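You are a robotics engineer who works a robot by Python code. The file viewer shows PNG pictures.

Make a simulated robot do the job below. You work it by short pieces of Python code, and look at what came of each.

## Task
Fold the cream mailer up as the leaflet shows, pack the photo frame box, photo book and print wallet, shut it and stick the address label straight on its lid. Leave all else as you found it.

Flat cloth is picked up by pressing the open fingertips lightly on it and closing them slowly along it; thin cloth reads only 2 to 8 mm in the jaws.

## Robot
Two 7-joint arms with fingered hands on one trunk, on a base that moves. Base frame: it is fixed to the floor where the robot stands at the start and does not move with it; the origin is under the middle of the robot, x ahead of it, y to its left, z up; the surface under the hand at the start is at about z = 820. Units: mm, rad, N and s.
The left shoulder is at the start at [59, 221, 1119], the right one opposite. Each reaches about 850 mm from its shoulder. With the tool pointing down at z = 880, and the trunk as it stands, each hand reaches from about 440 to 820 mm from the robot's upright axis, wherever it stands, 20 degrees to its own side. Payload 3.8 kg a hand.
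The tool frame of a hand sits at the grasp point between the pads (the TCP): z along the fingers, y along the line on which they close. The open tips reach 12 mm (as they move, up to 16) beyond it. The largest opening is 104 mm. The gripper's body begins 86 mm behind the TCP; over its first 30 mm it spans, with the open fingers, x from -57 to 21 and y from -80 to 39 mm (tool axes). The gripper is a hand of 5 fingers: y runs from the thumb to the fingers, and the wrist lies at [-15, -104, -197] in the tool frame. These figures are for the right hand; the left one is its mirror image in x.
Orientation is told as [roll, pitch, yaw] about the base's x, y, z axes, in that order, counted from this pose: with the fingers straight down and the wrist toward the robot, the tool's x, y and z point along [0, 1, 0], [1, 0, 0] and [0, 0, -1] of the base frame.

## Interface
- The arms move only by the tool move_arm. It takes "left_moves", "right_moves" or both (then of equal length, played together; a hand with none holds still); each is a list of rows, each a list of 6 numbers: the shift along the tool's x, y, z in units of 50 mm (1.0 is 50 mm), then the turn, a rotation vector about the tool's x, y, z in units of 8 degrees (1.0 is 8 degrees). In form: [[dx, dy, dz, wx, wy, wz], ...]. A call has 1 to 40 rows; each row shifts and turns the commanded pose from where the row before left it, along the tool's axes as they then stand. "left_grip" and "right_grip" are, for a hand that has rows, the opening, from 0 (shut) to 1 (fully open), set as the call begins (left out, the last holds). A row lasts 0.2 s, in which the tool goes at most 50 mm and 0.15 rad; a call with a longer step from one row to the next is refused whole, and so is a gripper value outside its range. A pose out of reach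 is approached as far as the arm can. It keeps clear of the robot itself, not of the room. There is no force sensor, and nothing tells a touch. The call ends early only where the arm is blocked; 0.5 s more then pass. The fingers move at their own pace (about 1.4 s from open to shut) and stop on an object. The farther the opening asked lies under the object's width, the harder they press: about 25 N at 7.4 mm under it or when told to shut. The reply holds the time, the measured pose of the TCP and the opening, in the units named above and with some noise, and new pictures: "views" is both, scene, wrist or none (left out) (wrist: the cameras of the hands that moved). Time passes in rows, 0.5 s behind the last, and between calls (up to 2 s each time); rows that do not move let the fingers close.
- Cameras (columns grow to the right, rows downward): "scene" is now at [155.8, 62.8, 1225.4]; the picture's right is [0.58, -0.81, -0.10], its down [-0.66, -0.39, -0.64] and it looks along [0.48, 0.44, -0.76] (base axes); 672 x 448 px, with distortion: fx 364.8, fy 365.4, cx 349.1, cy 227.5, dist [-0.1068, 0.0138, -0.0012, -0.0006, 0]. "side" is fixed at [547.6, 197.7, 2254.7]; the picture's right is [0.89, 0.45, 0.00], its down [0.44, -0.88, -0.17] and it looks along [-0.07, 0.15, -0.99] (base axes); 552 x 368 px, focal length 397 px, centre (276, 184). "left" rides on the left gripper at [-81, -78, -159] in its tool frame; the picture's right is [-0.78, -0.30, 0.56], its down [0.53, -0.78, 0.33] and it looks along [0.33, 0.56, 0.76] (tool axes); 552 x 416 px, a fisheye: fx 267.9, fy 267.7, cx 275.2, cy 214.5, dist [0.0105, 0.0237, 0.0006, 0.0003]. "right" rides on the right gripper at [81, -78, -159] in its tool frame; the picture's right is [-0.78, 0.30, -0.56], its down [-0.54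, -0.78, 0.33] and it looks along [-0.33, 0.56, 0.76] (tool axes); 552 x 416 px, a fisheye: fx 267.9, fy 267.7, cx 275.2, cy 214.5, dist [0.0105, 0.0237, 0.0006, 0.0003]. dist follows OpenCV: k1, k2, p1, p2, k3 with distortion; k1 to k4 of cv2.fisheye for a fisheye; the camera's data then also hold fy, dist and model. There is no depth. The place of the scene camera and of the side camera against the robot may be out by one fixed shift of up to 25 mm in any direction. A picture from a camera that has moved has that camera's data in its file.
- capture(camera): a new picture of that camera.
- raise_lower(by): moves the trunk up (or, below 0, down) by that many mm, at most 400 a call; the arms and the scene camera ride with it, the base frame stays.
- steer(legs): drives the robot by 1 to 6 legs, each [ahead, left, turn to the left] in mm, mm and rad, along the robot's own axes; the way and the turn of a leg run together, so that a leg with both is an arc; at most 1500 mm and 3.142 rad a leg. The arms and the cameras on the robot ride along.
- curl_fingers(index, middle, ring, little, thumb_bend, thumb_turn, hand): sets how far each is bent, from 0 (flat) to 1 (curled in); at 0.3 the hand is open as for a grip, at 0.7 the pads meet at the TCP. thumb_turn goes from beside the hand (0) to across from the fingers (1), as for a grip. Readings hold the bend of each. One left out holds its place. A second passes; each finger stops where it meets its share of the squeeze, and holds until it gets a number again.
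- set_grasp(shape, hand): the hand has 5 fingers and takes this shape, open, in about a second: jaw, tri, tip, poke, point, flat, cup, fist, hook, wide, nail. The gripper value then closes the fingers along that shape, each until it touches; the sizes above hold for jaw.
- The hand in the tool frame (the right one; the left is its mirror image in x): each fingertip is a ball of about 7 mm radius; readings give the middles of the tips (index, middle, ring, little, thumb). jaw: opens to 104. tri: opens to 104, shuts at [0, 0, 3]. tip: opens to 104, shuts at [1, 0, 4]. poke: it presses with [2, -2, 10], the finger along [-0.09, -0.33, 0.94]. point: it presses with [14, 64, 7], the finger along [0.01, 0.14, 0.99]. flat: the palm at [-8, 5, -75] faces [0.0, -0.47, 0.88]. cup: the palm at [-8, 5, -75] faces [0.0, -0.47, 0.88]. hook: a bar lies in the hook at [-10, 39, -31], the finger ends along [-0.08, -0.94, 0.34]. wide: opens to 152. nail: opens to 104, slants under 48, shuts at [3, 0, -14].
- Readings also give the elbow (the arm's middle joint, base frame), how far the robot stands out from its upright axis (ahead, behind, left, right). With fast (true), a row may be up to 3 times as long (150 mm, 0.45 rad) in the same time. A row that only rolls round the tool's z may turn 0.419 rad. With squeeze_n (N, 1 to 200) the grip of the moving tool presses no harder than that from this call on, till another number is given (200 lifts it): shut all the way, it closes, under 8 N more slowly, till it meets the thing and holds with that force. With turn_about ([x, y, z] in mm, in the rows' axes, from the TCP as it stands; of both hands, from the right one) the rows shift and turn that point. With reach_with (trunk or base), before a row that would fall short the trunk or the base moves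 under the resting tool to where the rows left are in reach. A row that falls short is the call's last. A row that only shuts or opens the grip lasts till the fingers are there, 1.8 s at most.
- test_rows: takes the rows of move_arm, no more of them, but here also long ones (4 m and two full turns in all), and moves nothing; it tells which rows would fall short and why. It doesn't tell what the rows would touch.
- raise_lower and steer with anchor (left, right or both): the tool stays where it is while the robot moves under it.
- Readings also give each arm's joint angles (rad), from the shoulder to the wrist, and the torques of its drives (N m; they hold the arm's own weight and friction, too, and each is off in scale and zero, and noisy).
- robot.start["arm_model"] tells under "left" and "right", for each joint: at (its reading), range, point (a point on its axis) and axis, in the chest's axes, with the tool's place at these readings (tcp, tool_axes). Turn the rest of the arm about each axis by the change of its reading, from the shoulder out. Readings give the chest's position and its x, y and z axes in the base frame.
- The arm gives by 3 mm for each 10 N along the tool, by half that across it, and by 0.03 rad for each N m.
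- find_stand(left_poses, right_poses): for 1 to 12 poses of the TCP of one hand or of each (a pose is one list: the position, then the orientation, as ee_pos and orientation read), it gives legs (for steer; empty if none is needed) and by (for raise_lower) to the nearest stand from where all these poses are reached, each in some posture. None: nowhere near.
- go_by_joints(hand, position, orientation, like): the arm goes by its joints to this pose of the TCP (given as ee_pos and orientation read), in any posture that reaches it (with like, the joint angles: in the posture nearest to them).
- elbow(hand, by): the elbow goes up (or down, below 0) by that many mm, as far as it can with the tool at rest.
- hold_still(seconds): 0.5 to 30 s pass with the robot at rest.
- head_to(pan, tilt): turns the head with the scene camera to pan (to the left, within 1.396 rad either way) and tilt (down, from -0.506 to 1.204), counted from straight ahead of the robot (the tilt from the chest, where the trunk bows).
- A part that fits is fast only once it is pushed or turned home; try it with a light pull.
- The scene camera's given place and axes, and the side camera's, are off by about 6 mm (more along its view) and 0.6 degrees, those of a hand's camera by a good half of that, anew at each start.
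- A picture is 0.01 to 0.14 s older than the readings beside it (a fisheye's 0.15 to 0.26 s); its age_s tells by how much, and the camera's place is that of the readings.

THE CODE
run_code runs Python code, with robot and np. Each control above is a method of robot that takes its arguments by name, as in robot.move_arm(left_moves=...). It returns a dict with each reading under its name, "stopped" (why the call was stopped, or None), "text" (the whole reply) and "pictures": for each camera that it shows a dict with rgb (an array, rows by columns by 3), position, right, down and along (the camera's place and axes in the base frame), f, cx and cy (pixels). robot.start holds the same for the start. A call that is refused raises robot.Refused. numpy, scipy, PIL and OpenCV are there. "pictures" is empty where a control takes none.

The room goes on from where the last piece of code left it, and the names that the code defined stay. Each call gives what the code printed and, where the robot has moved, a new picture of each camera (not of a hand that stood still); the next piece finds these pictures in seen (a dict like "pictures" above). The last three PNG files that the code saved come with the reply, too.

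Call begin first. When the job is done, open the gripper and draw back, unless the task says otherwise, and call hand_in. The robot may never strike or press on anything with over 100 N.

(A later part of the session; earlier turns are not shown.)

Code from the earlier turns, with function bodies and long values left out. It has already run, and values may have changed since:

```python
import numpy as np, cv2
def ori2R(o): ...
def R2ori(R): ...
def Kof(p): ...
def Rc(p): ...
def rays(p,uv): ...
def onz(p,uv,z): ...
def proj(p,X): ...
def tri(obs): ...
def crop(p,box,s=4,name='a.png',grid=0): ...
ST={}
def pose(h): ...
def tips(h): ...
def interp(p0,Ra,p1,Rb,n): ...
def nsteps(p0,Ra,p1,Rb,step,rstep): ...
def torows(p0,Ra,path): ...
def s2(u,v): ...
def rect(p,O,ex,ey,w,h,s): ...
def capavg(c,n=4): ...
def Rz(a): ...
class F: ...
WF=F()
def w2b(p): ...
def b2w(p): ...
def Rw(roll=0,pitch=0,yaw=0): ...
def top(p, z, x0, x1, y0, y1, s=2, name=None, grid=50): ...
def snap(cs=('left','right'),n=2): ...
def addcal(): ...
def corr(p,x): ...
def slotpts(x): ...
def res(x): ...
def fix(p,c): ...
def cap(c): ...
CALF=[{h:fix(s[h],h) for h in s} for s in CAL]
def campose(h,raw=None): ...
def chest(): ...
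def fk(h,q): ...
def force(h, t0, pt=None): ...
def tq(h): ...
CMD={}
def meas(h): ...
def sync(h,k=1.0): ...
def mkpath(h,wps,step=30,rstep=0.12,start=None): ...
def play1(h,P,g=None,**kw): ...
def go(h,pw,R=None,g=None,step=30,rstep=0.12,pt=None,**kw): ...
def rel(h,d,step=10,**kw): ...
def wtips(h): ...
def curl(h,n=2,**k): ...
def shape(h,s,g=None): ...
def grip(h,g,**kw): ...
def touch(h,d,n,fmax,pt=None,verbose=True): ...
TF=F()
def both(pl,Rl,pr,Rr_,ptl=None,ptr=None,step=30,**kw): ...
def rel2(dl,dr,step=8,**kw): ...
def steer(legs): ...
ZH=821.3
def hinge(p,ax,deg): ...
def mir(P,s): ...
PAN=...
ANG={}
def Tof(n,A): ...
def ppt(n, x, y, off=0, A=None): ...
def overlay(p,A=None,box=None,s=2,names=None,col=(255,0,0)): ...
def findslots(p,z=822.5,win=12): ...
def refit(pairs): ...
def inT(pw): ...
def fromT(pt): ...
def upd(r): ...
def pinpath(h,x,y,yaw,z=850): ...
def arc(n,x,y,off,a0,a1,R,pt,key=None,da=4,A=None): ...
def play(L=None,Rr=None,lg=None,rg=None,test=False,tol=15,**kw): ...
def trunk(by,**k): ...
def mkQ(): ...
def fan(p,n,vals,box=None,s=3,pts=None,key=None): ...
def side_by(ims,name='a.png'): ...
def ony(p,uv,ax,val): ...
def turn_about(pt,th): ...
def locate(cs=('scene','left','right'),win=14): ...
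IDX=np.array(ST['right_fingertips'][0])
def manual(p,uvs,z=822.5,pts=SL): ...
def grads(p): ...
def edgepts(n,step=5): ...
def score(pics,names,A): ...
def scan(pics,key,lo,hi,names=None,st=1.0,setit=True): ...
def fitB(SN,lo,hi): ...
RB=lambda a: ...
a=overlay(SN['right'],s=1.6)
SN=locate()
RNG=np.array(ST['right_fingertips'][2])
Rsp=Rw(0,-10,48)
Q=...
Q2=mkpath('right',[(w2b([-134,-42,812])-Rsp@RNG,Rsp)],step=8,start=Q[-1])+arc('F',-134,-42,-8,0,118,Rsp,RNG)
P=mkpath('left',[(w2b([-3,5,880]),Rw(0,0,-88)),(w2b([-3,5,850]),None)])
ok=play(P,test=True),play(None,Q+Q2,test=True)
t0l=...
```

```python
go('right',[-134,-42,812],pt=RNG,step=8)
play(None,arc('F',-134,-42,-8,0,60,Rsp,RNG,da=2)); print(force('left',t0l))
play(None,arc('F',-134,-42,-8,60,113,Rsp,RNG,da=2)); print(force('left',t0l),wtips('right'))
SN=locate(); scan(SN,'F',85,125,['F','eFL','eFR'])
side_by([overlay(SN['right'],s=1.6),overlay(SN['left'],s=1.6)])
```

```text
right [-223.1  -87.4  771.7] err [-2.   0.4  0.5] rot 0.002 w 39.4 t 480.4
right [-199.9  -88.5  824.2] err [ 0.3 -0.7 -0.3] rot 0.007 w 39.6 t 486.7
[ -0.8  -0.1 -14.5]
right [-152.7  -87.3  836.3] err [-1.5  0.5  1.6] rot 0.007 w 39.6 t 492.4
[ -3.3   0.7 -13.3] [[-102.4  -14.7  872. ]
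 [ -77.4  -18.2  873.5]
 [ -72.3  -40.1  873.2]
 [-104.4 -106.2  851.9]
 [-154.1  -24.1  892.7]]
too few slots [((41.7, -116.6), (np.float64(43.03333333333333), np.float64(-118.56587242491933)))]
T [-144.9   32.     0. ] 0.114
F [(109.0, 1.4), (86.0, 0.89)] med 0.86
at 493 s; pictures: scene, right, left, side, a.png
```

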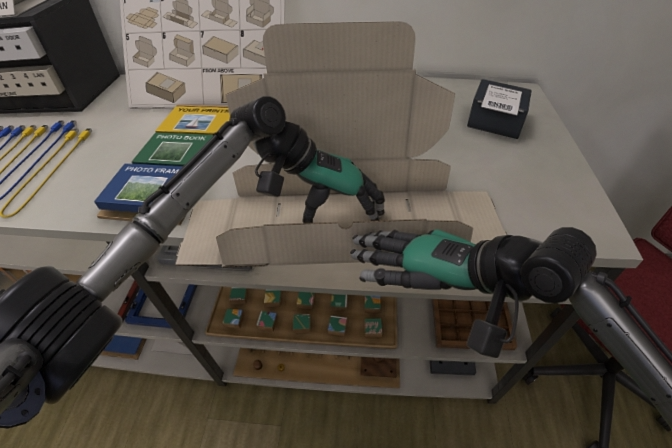

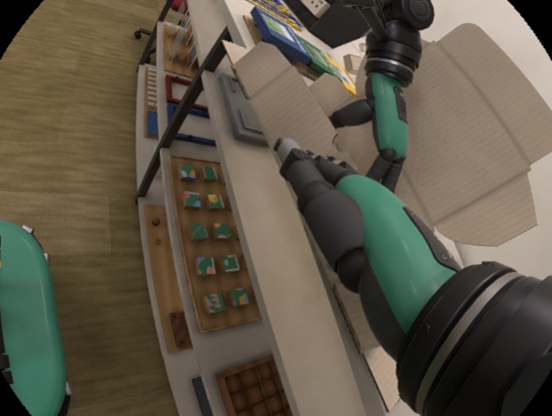

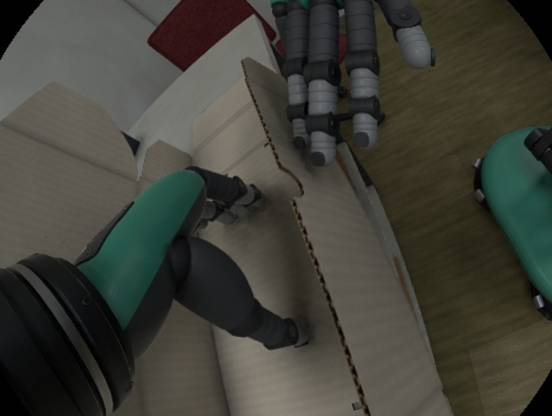

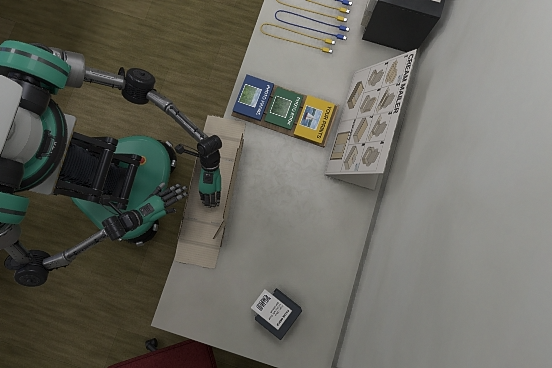

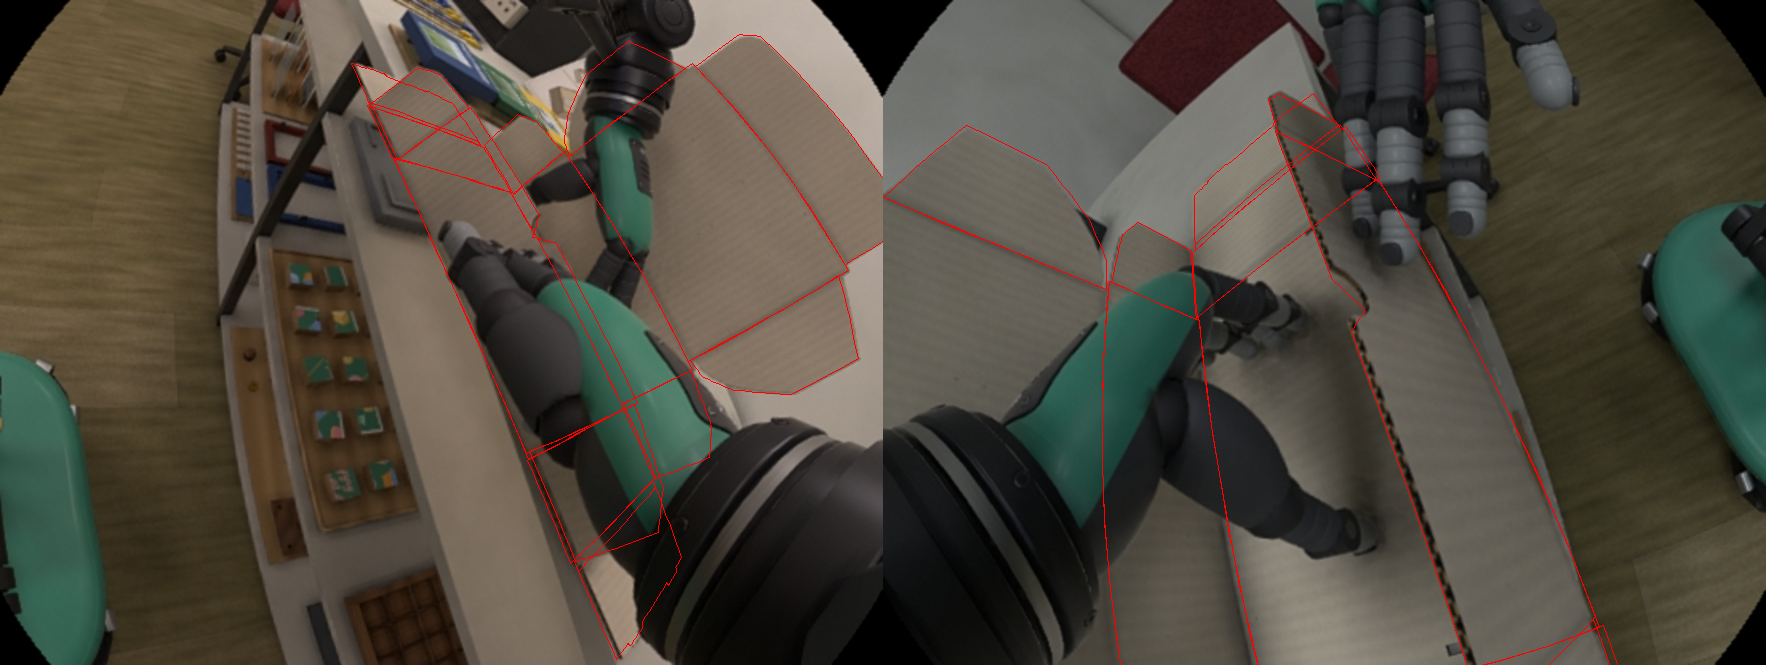

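```python
play(None,arc('F',-134,-42,-8,113,115,Rsp,RNG,da=2))
upd(robot.hold_still(seconds=20))
SN=snap(('scene','left','right')); scan(SN,'F',95,125,['F','eFL','eFR'])
play(None,arc('F',-134,-42,-8,115,65,Rsp,RNG,da=4)); upd(robot.hold_still(seconds=3))
SN=snap(('scene','left','right')); scan(SN,'F',60,110,['F','eFL','eFR']); fitB(SN,70,95)
```

```text
right [-150.7  -88.1  836. ] err [-1.3 -0.3  1.9] rot 0.008 w 39.6 t 495.9
F [(111.0, 1.45)] med 0.95
right [-197.   -87.7  828. ] err [-0.7  0.1  0.6] rot 0.003 w 39.6 t 519.9
F [(86.0, 1.63), (60.0, 0.77)] med 0.84
B,lid [ 0.8 82.   2. ]
at 524 s; pictures: scene, right, side
```

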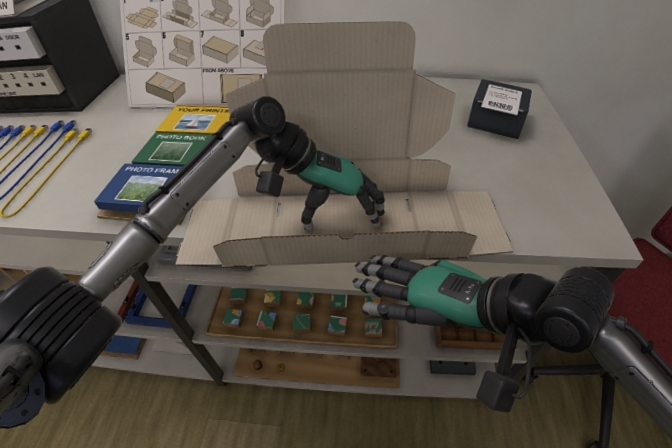

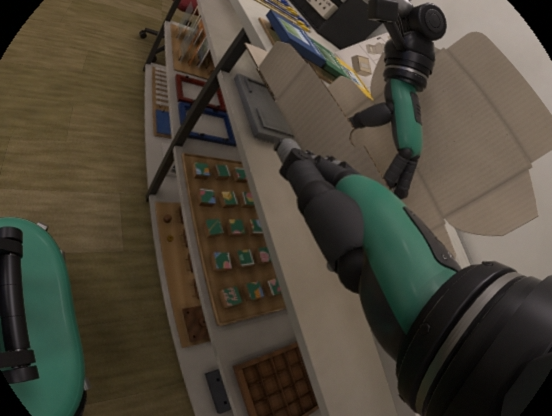

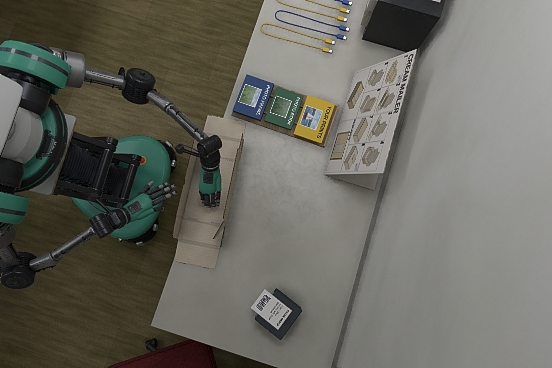

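```python
src9=r'''
def inpoly(P,q,m=0): return cv2.pointPolygonTest(np.array(P,np.float32),(float(q[0]),float(q[1])),True)>=-m
def pushpose(n,A,x,y,R,ref,others=(),r=8.0,side=-1):
    T=Tof(n,A); nrm=T[:3,2]*side; Rl=Rz(WF.a).T@R
    c=ppt(n,x,y,r*side,A); worst=0
    for o in others:
        q=c+Rl@(np.array(o)-ref); loc=np.linalg.inv(T)@np.r_[q,1]
        if inpoly(PAN[n][3],loc[:2],3): worst=max(worst,r-(loc[2]-ZH)*side)
    return (w2b(c+nrm*worst)-R@ref,R)
def push(n,x,y,a0,a1,Rf,ref,others=(),da=3,key=None,r=8.0,side=-1):
    out=[]
    for a in np.linspace(a0,a1,int(np.ceil(abs(a1-a0)/da))+1)[(1 if a1!=a0 else 0):]:
        A=dict(ANG); A[key or n]=a; out.append(pushpose(n,A,x,y,Rf(a) if callable(Rf) else Rf,ref,others,r,side))
    return out
def ft(h): return np.array(ST[h+'_fingertips'])
def hold(s):
    while s>0: upd(robot.hold_still(seconds=min(30,max(s,0.5)))); s-=30
def show(SN,cs=('right','left'),name='a.png',s=1.5,names=None):
    side_by([overlay(SN[c],s=s,names=names) for c in cs],name)
'''
open('h9.py','w').write(src9); exec(src9)
ANG['B']=85; ANG['lid']=-2; ANG['dR']=20
rel('right',[-15,-20,0],step=15); curl('right',little=0.0); FR=ft('right'); print(FR)
RE=lambda a:Rw(0,-8,np.interp(a,[0,118],[48,100]))
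st=push('eFR',-108,-168,-15,-15,RE,FR[1],FR[:4])
Q=mkpath('right',[(st[0][0]+[0,0,15],st[0][1]),st[0]],step=20)
Q2=push('eFR',-108,-168,-15,121,RE,FR[1],FR[:4],da=3)
if play(None,Q+Q2,test=True):
    play(None,Q,free=True); print(wtips('right'))
    play(None,Q2); print(wtips('right'))
    SN=snap(('scene','left','right')); scan(SN,'eFR',90,135); show(SN)
```

```text
right [-212.8 -108.3  829.4] err [-1.5 -0.5  2. ] rot 0.001 w 39.6 t 526.5
[[ 10.7  92.6 -19.7]
 [-10.3 106.7 -18.6]
 [-33.2  97.6 -24.1]
 [-53.4  68.8 -29.6]
 [ 42.9  55.5 -47.5]]
right [-193.5 -232.7  816.6] err [-0.3 -2.9  1.7] rot 0.005 w 39.3 t 531.0
[[-142.  -159.5  849.3]
 [-116.9 -163.   850.2]
 [-106.5 -185.6  854.5]
 [-105.3 -216.6  864. ]
 [-193.2 -168.1  871.4]]
right [ -27.1 -203.1  820.8] err [-0.3  0.8  0.1] rot 0.001 w 39.3 t 541.6
[[ -53.2 -117.3  853.1]
 [ -34.1 -100.6  854.7]
 [ -10.7 -105.4  858.2]
 [  14.5 -123.4  867.7]
 [ -77.8 -162.9  875.5]]
eFR [(127.0, 1.38), (113.0, 1.02), (93.0, 0.83)] med 0.96
at 542 s; pictures: scene, right, side, a.png
```

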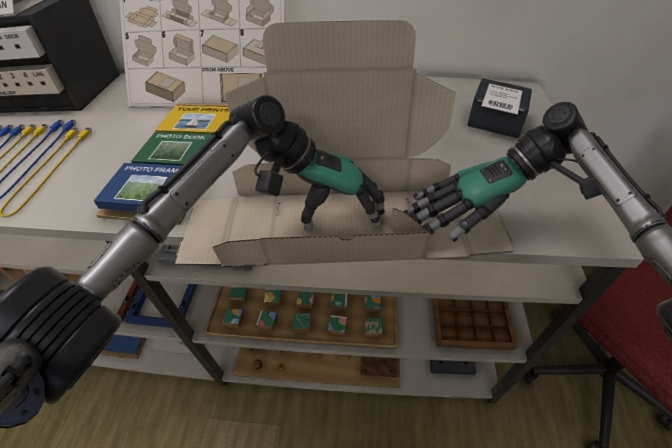

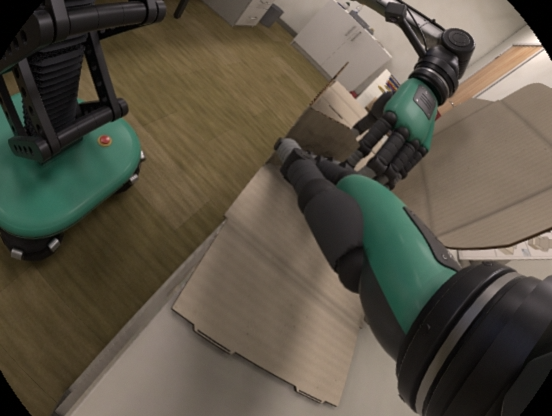

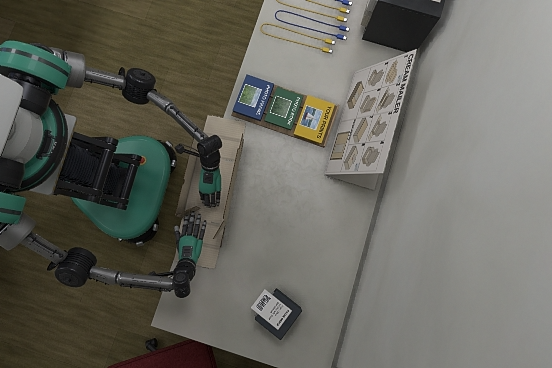

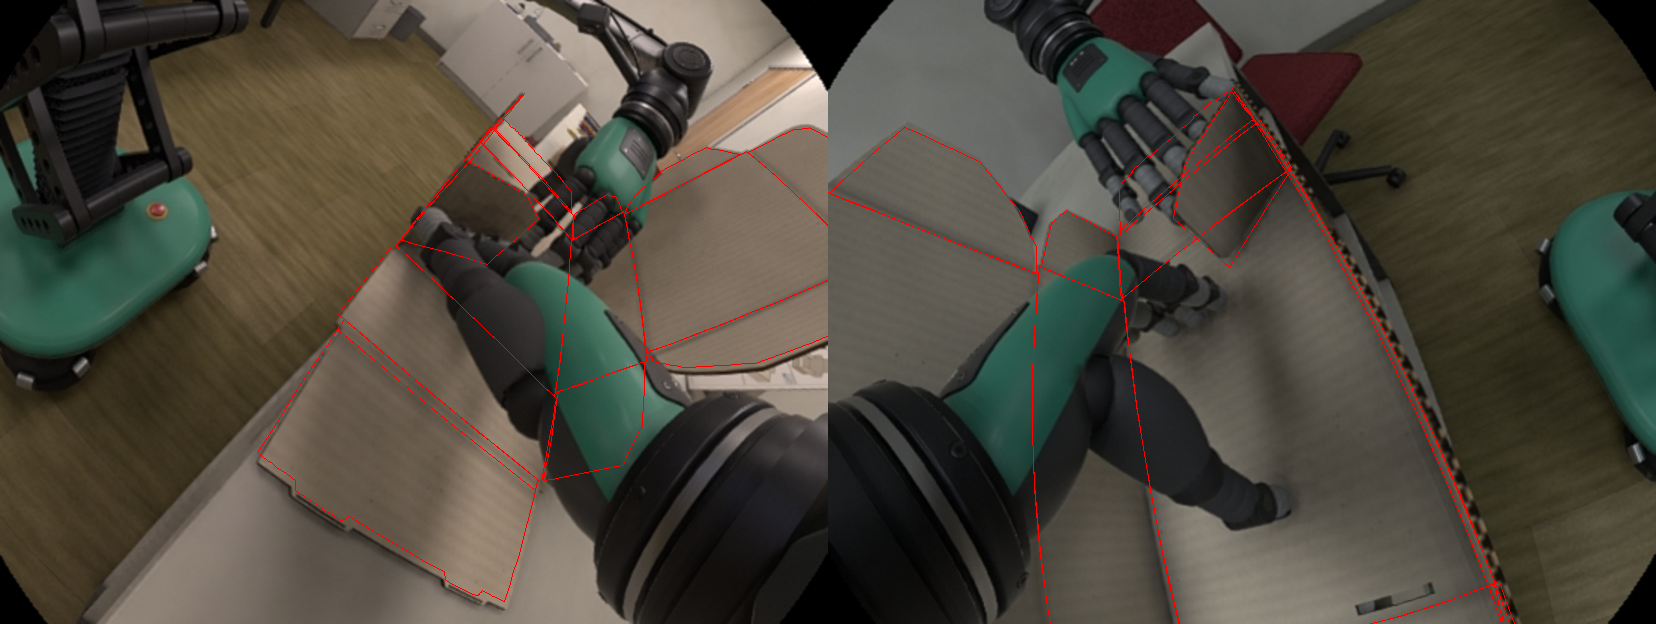

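```python
hold(10)
play(None,push('eFR',-108,-168,121,90,RE,FR[1],FR[:4],da=4)); rel('right',[0,-45,10],step=15); hold(2)
SN=locate(); scan(SN,'F',75,95,['F','eFL']); scan(SN,'eFR',60,125); show(SN)
```

```text
right [ -47.4 -228.7  820.7] err [-1.3  0.9 -0.2] rot 0.007 w 39.3 t 556.4
right [ -46.6 -273.3  829.9] err [-0.4  1.2 -1. ] rot 0.006 w 39.3 t 557.6
too few slots []
T [-144.9   32.     0. ] 0.114
F [(86.0, 1.85), (81.0, 1.78)] med 1.22
eFR [(100.0, 1.74), (71.0, 0.86), (60.0, 0.85)] med 0.84
at 560 s; pictures: scene, right, side, a.png
```

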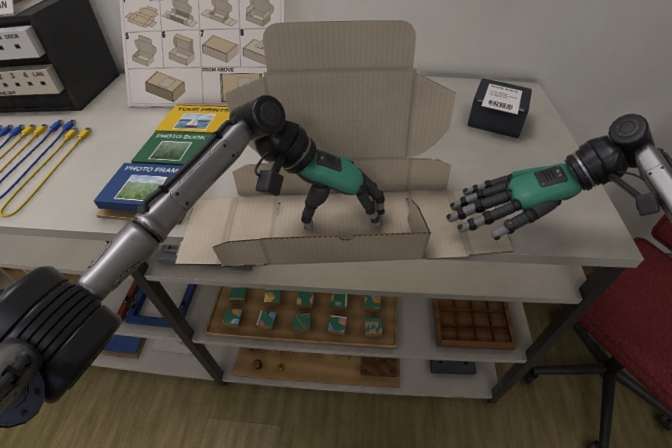

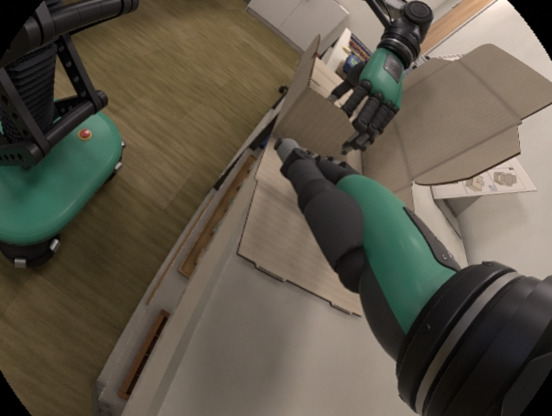

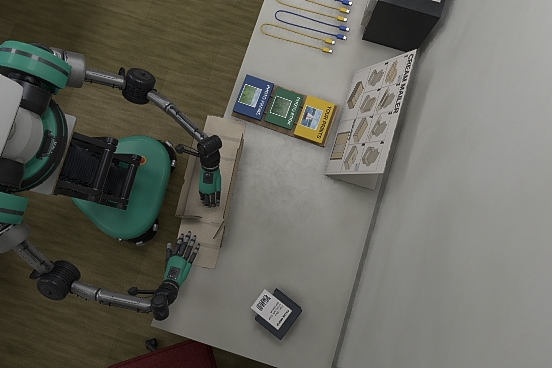

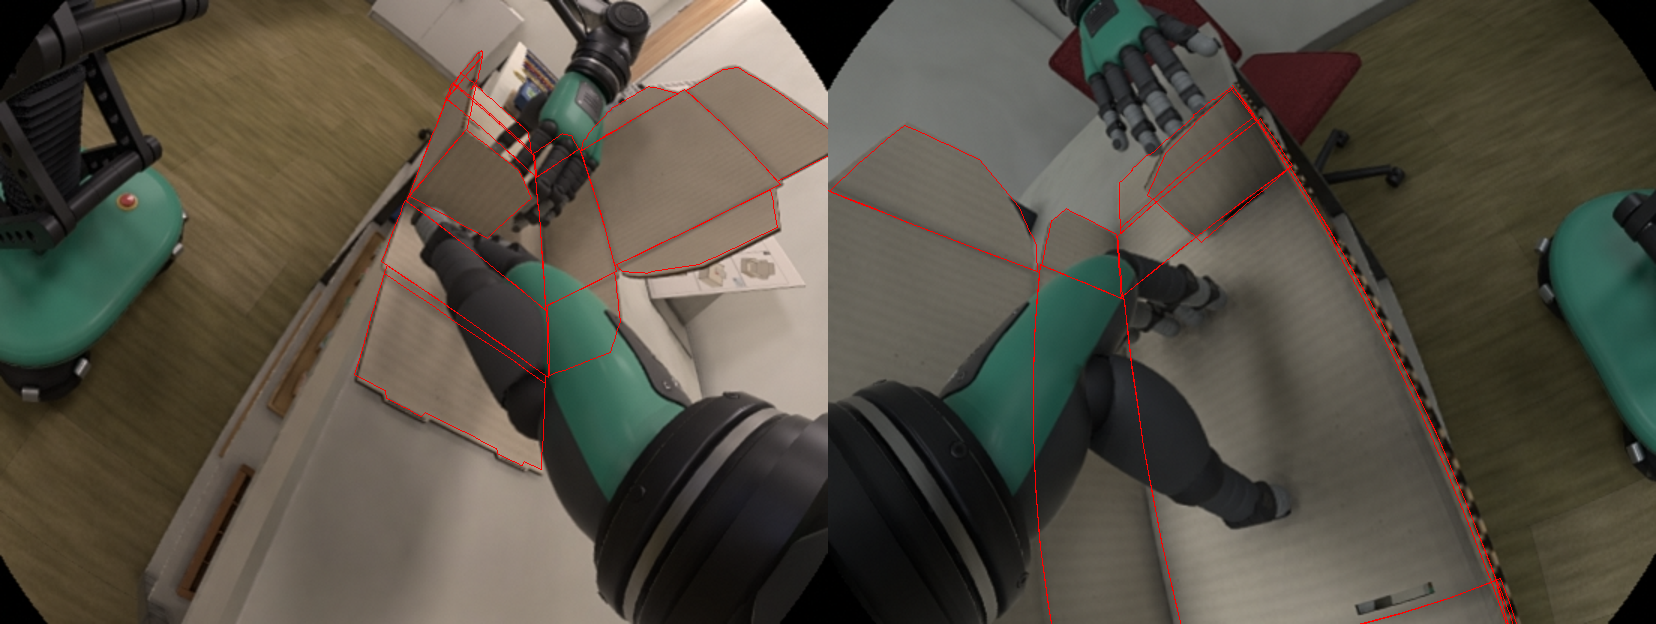

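```python
rel('left',[0,0,14],step=4); sync('left'); rel('left',[0,0,85],step=20); go('left',[-90,60,925],step=30,free=True)
rel('right',[-40,-30,60],step=30,free=True)
r=upd(robot.steer(legs=[[110,-25,0]],anchor='both')); print(r['text'][:50]); sync('left'); sync('right')
trunk(-30,anchor='both')
print(b2w(ST['robot x, y, heading'][:2]+[0]),b2w(CMD['left'][0]),b2w(CMD['right'][0]))
RE2=lambda a:Rw(0,-8,np.interp(a,[0,60,118],[86,84,70]))
st=push('eBR',108,-168,-20,-20,RE2,FR[0],FR[:4])
Q=mkpath('right',[(st[0][0]+Rz(WF.a)@[-60,-80,30],st[0][1]),(st[0][0]+Rz(WF.a)@[0,-60,10],st[0][1]),st[0]],step=20)
Q2=push('eBR',108,-172,-20,112,RE2,FR[0],FR[:4],da=3)
print(play(None,Q+Q2,test=True))
```

```text
left [ -3.6   4.7 839.5] err [-0.6 -0.3  1.5] rot 0.002 w 101.6 t 563.7
left [ -3.8   5.8 922.7] err [-0.5  1.8 -1.4] rot 0.001 w 101.9 t 565.0
left [-90.5  62.  923.1] err [-0.5  2.  -1.9] rot 0.002 w 101.9 t 566.4
right [ -85.8 -302.8  890.5] err [ 0.4  1.7 -0.4] rot 0.009 w 39.3 t 567.5
clock: 570.5
left_ee_pos: [131.4, 317.1, 922.8]
le
[-189.6, 142.5, 1136.4] [0.9612, 0.2255, -0.1591] [-209.0, 248.0]
[-459.7  -20.1    0. ] [-89.7  60.8 923. ] [ -85.  -303.1  891.1]
True
at 572 s; pictures: scene, right, left, side
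```

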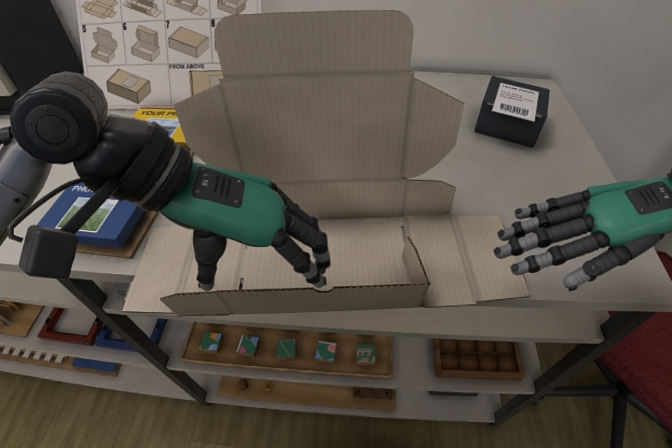

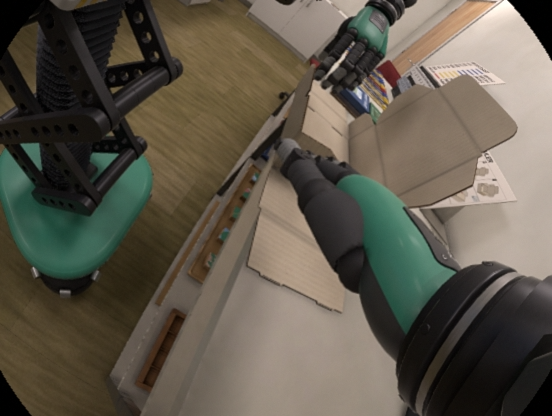

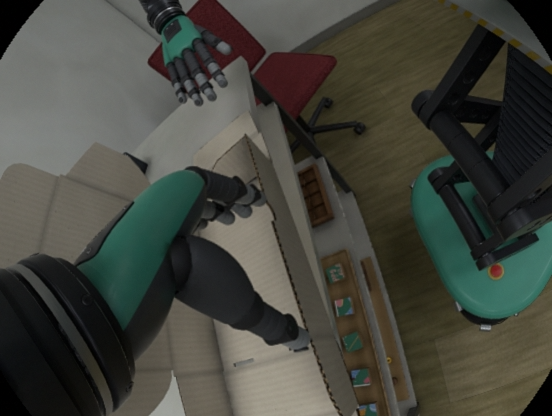

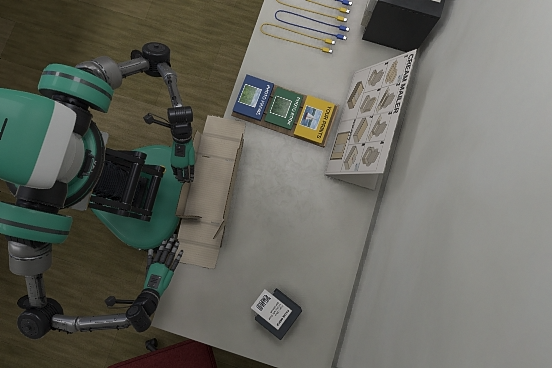

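```python
src10=r'''
from scipy.optimize import minimize
def fitall(SN,keys=(),names=None,posefit=True,rng=4,verbose=True,groups=None):
    pics=list(SN.values()) if isinstance(SN,dict) else SN; names=names or list(PAN)
    o0,a0=WF.o.copy(),WF.a; keys=list(keys); A0=dict(ANG)
    def setx(x):
        WF.o=o0+Rz(a0)@[x[0],x[1],0]; WF.a=a0+x[2]/200
        for k,v in zip(keys,x[3:]): ANG[k]=float(A0.get(k,0)+v)
    def f(x): setx(x); return -score(pics,names,ANG)
    x=np.zeros(3+len(keys)); best=f(x); s0=best
    for stp,n in((rng/4,4),(rng/8,2),(0.25,2)):
        for it in range(2):
            for i in range(0 if posefit else 3,len(x)):
                xb=x
                for k in range(-n,n+1):
                    if k==0: continue
                    y=x.copy(); y[i]+=k*stp; v=f(y)
                    if v<best: best=v; xb=y
                x=xb
    setx(x)
    if verbose: print('fit %.2f->%.2f'%(-s0,-best),'d',x[:2],'%.3f'%(x[2]/200),{k:round(ANG[k],1) for k in keys},'T',inT([0,0,0])[:2],'%.3f'%(WF.a-TF.a))
'''
open('h10.py','w').write(src10); exec(src10)
SN=snap(('scene','left','right')); fitall(SN,['F','B','lid','dR','eFR'])
def pin(h,x,y,yaw,depth=826,via=925):
    z=b2w(CMD[h][0])[2]
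    play1(h,mkpath(h,[(w2b([x,y,max(z,via)]),Rw(0,0,yaw)),(w2b([x,y,850]),None),(w2b([x,y,838]),None,6)]),free=True,quiet=True)
    t=tq(h); go(h,[x,y,depth],step=3,quiet=True); print('pin',force(h,t)); return t
t0l=pin('left',0,18,-88,828)
st=push('eBR',108,-172,-20,-20,RE2,FR[0],FR[:4])
Q=mkpath('right',[(st[0][0]+Rz(WF.a)@[-60,-80,30],st[0][1]),(st[0][0]+Rz(WF.a)@[0,-60,10],st[0][1]),(st[0][0],st[0][1],12)],step=20)
play(None,Q,free=True); print(wtips('right'))
play(None,push('eBR',108,-172,-20,60,RE2,FR[0],FR[:4],da=3)); print(wtips('right'))
SN=snap(('scene','left','right')); scan(SN,'eBR',40,100); show(SN)
```

```text
fit 1.09->1.15 d [ 0.8 -3.2] 0.000 {'F': 82.0, 'B': 85.0, 'lid': -1.0, 'dR': 18.2, 'eFR': 100.5} T [-143.8   28.9] 0.114
pin [ -1.9  -0.5 -10.1]
right [ 112.  -255.6  813.6] err [ 0.9 -0.  -2.5] rot 0.008 w 39.3 t 580.2
[[ 107.  -166.1  846. ]
 [ 128.7 -154.8  846.5]
 [ 151.1 -164.5  850.9]
 [ 171.4 -188.   860.3]
 [  72.4 -204.6  868.5]]
right [  41.5 -241.9  822.5] err [0.8 0.1 0.6] rot 0.002 w 40.0 t 586.9
[[  41.3 -151.5  854.8]
 [  63.  -140.9  855.9]
 [  84.4 -152.7  859.9]
 [ 103.7 -177.   869.4]
 [   4.  -189.3  877.3]]
eBR [(65.0, 1.52), (98.0, 0.76), (82.0, 0.73)] med 0.71
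at 588 s; pictures: scene, right, left, side, a.png
```

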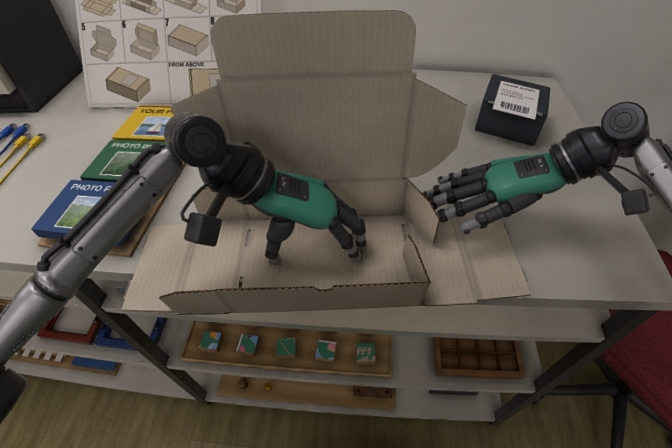

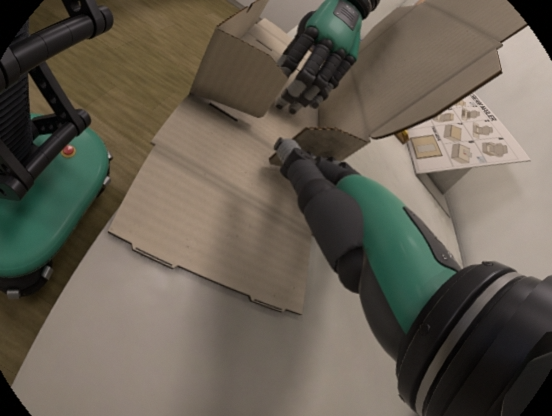

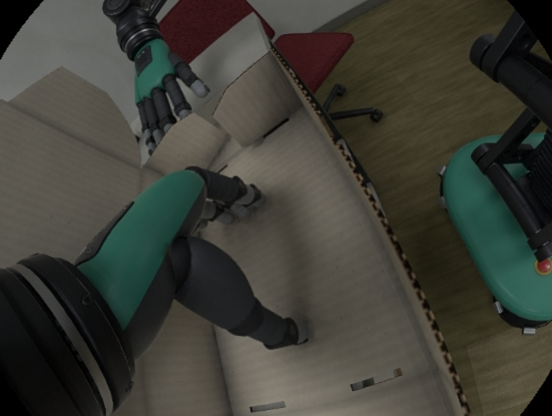

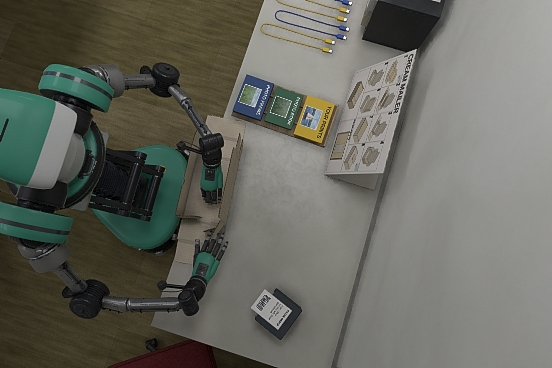

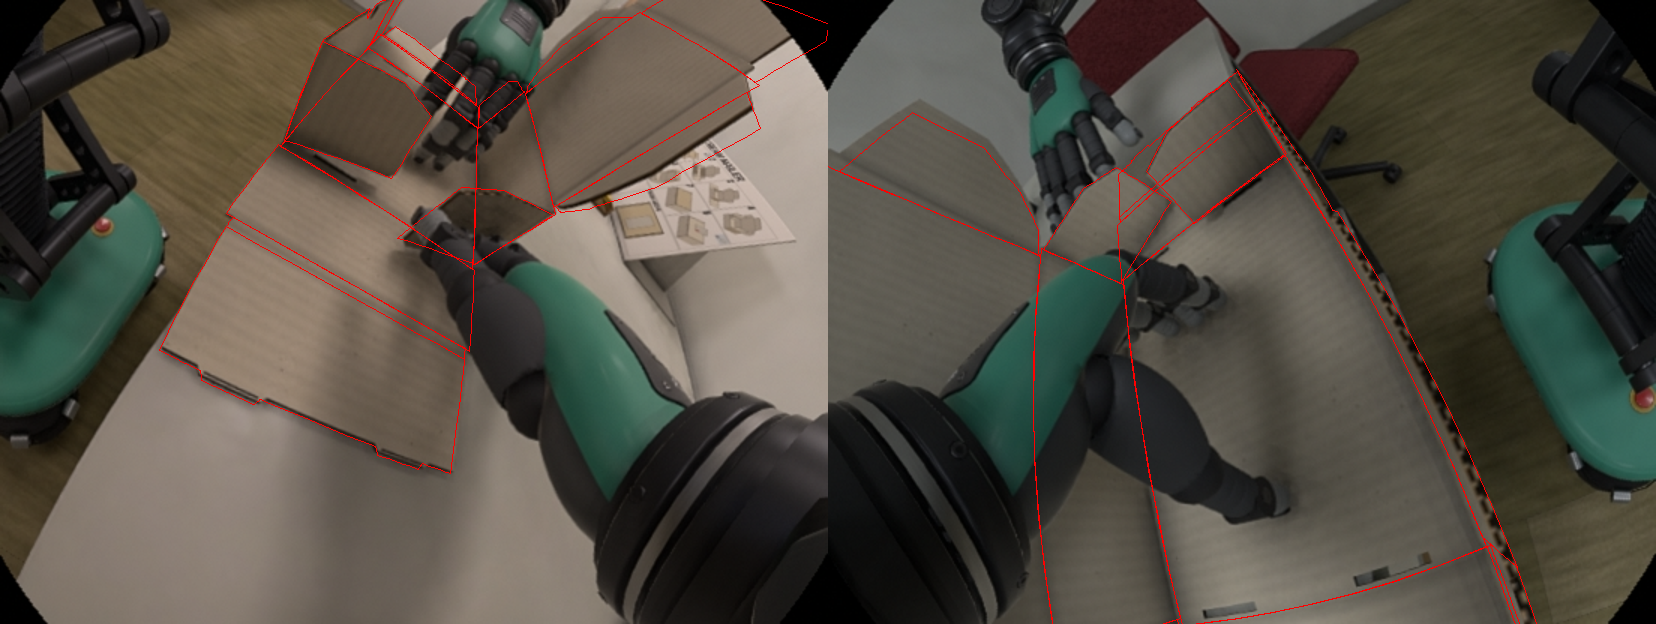

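```python
play(None,push('eBR',108,-172,60,113,RE2,FR[0],FR[:4],da=3))
SN=snap(('scene','left','right')); scan(SN,'eBR',100,135)
hold(12)
play(None,push('eBR',108,-172,113,88,RE2,FR[0],FR[:4],da=4)); rel('right',[0,-50,10],step=15); hold(2)
SN=snap(('scene','left','right')); scan(SN,'eBR',70,115); fitall(SN,['F','B','lid','dR','eFR','eBR']); show(SN)
```

```text
right [   4.7 -206.6  822.9] err [-0.1  1.  -0.4] rot 0.005 w 39.6 t 593.7
eBR [(116.0, 1.52), (124.0, 0.91), (133.0, 0.8)] med 0.89
right [  20.1 -226.4  823.6] err [ 0.5 -0.2  0.7] rot 0.004 w 39.6 t 608.5
right [  19.7 -275.2  833.5] err [0.1 1.1 0.6] rot 0.003 w 39.6 t 609.8
eBR [(91.0, 1.49), (87.0, 1.48), (97.0, 1.18)] med 0.91
fit 0.94->1.10 d [1. 1.] -0.007 {'F': 84.0, 'B': 83.0, 'lid': -0.2, 'dR': 20.2, 'eFR': 100.2, 'eBR': 87.8} T [-142.9   30. ] 0.107
at 613 s; pictures: scene, right, left, side, a.png
```

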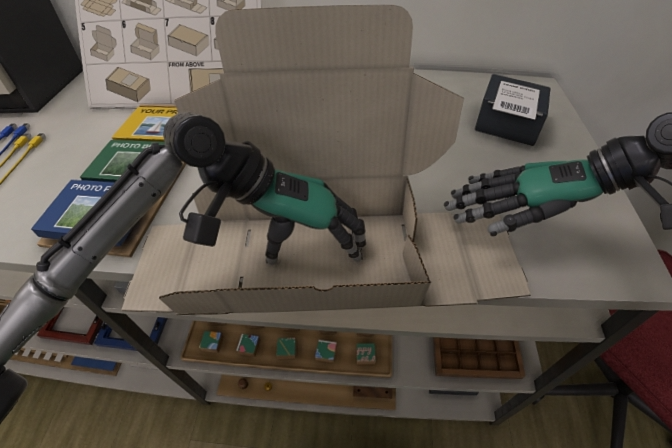

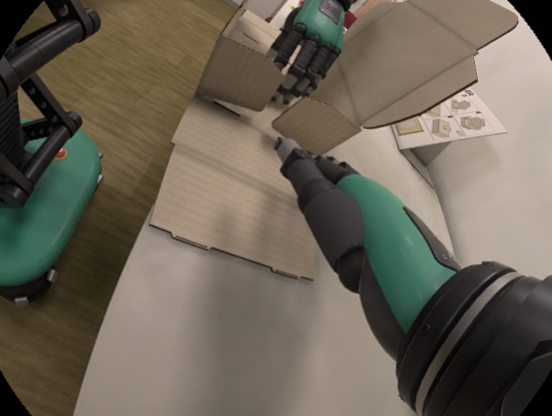

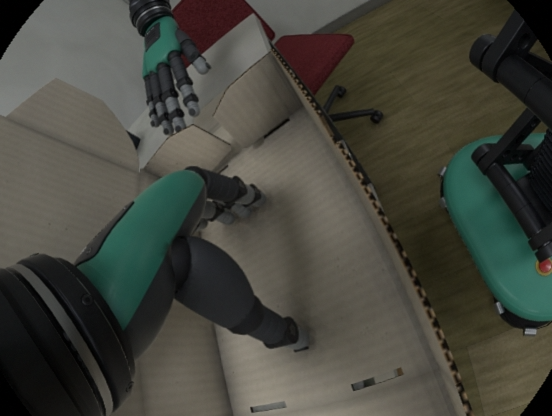

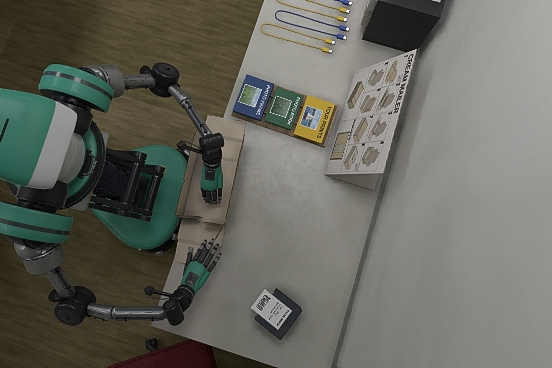

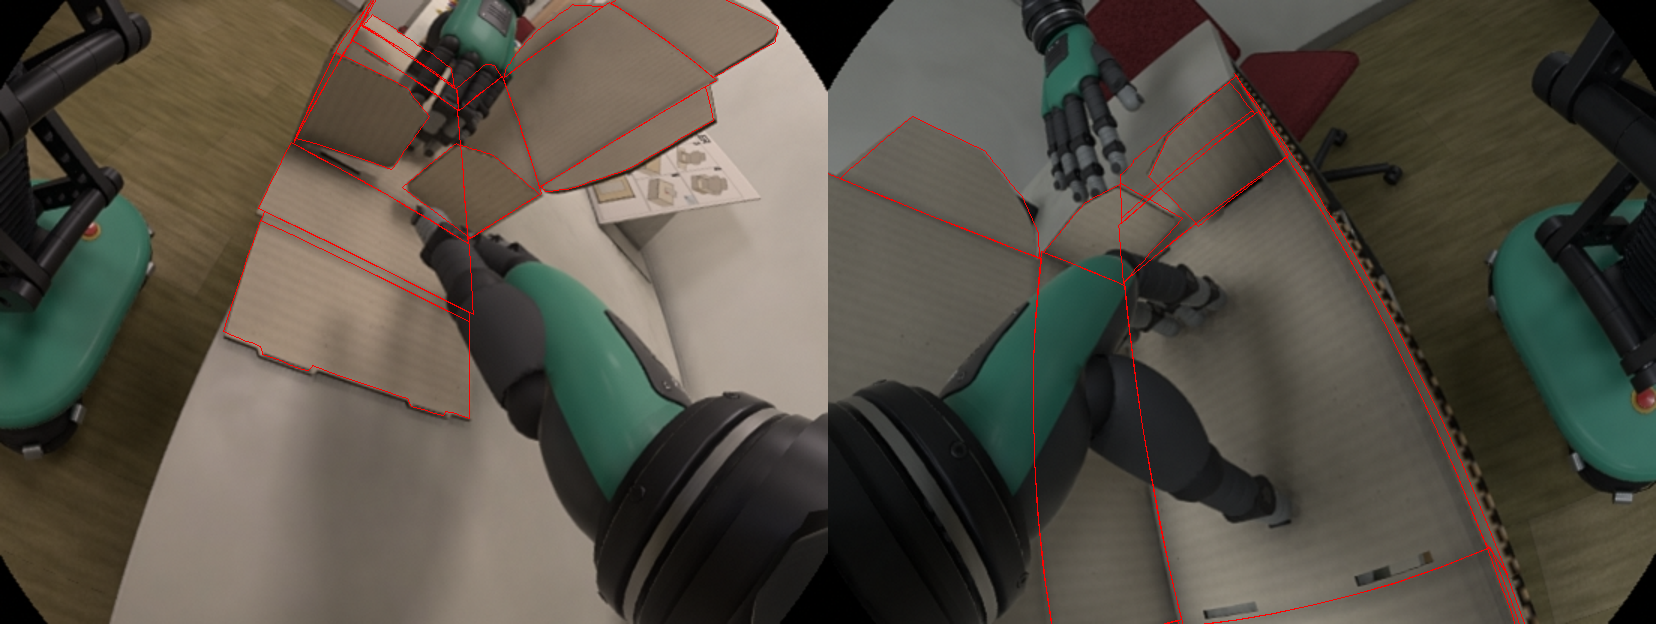

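```python
sv=(WF.o.copy(),WF.a); WF.o,WF.a=TF.o.copy(),TF.a
a=top(CALF[6]['right'],823,-160,-10,-215,-100,6,grid=10)
b=top(CALF[2]['right'],823,10,160,-215,-100,6,grid=10)
WF.o,WF.a=sv
side_by([a,b])
p=capavg('right',4)
crop(p,(140,200,330,300),7,'b.png');
```

```text
at 614 s; pictures: a.png, b.png
```

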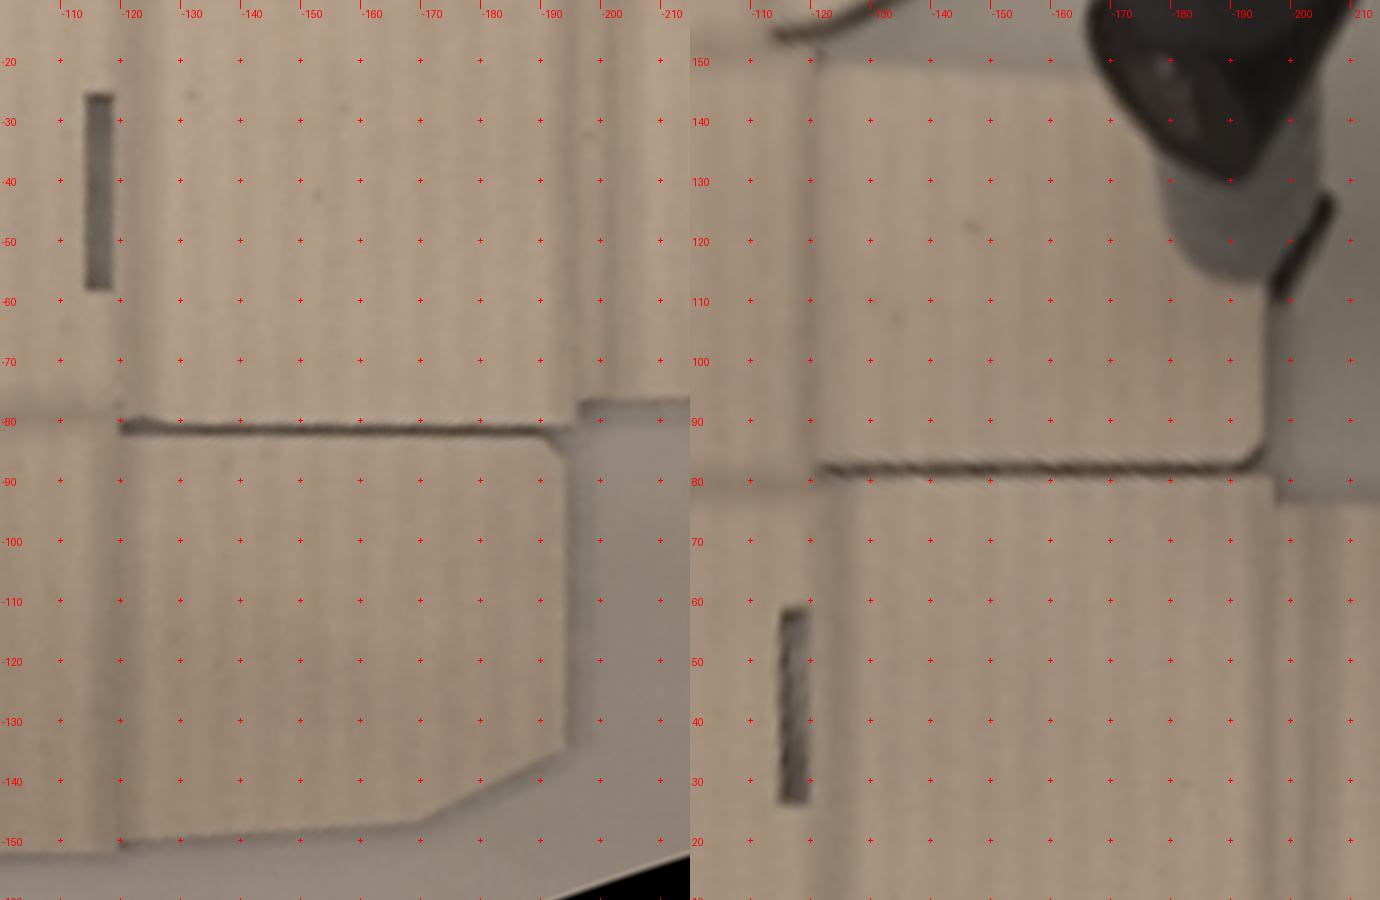

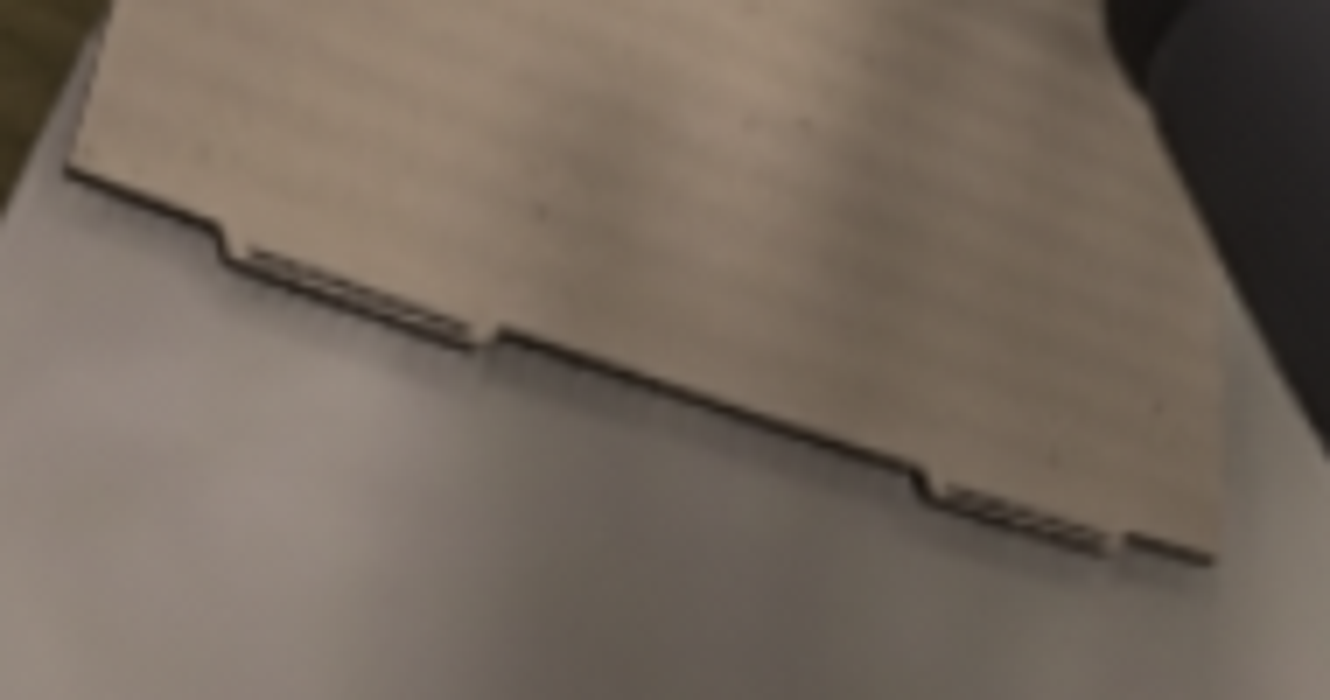

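```python
print(ST['clock'], ANG)
rel('right',[-30,-30,90],step=25,free=True)
shape('right','jaw',0.4)
def flappose(a,x=250,y=-119):
    A=dict(ANG); A['dR']=a; T=Tof('dR',A); Rl=T[:3,:3]@np.array([[1,0,0],[0,0,-1],[0,1,0]]).T
    return (w2b(ppt('dR',x,y,0,A)),Rz(WF.a)@Rl)
Q=mkpath('right',[flappose(20,y=-240),flappose(20,y=-195)],step=25)
Q2=mkpath('right',[flappose(20)],step=8,start=Q[-1])+[flappose(a) for a in np.arange(17,-41,-3)]
ok=play(None,Q+Q2,test=True); print(ok)
if ok:
    play(None,Q,free=True); print(wtips('right'),ST['right_joint angles'])
    SN=snap(('scene','left','right')); show(SN)
```

```text
612.3 {'F': 84.0, 'B': 83.0, 'dR': 20.25, 'lid': -0.25, 'eFR': 100.25, 'eBR': 87.75}
right [  -7.7 -305.2  924. ] err [1.6 1.9 1.1] rot 0.003 w 39.6 t 614.8
True
right [  70.5 -189.2  995.2] err [-0.9  0.8  0.1] rot 0.001 w 41.3 t 622.6
[[  98.3 -194.5  997.3]
 [  95.9 -195.8  980.8]
 [  93.9 -199.   964.2]
 [  89.3 -210.5  949.2]
 [  44.4 -176.   998.8]] [0.187, 0.929, -0.18, 2.114, 1.175, -0.323, 1.412]
at 623 s; pictures: scene, right, left, side, a.png
```

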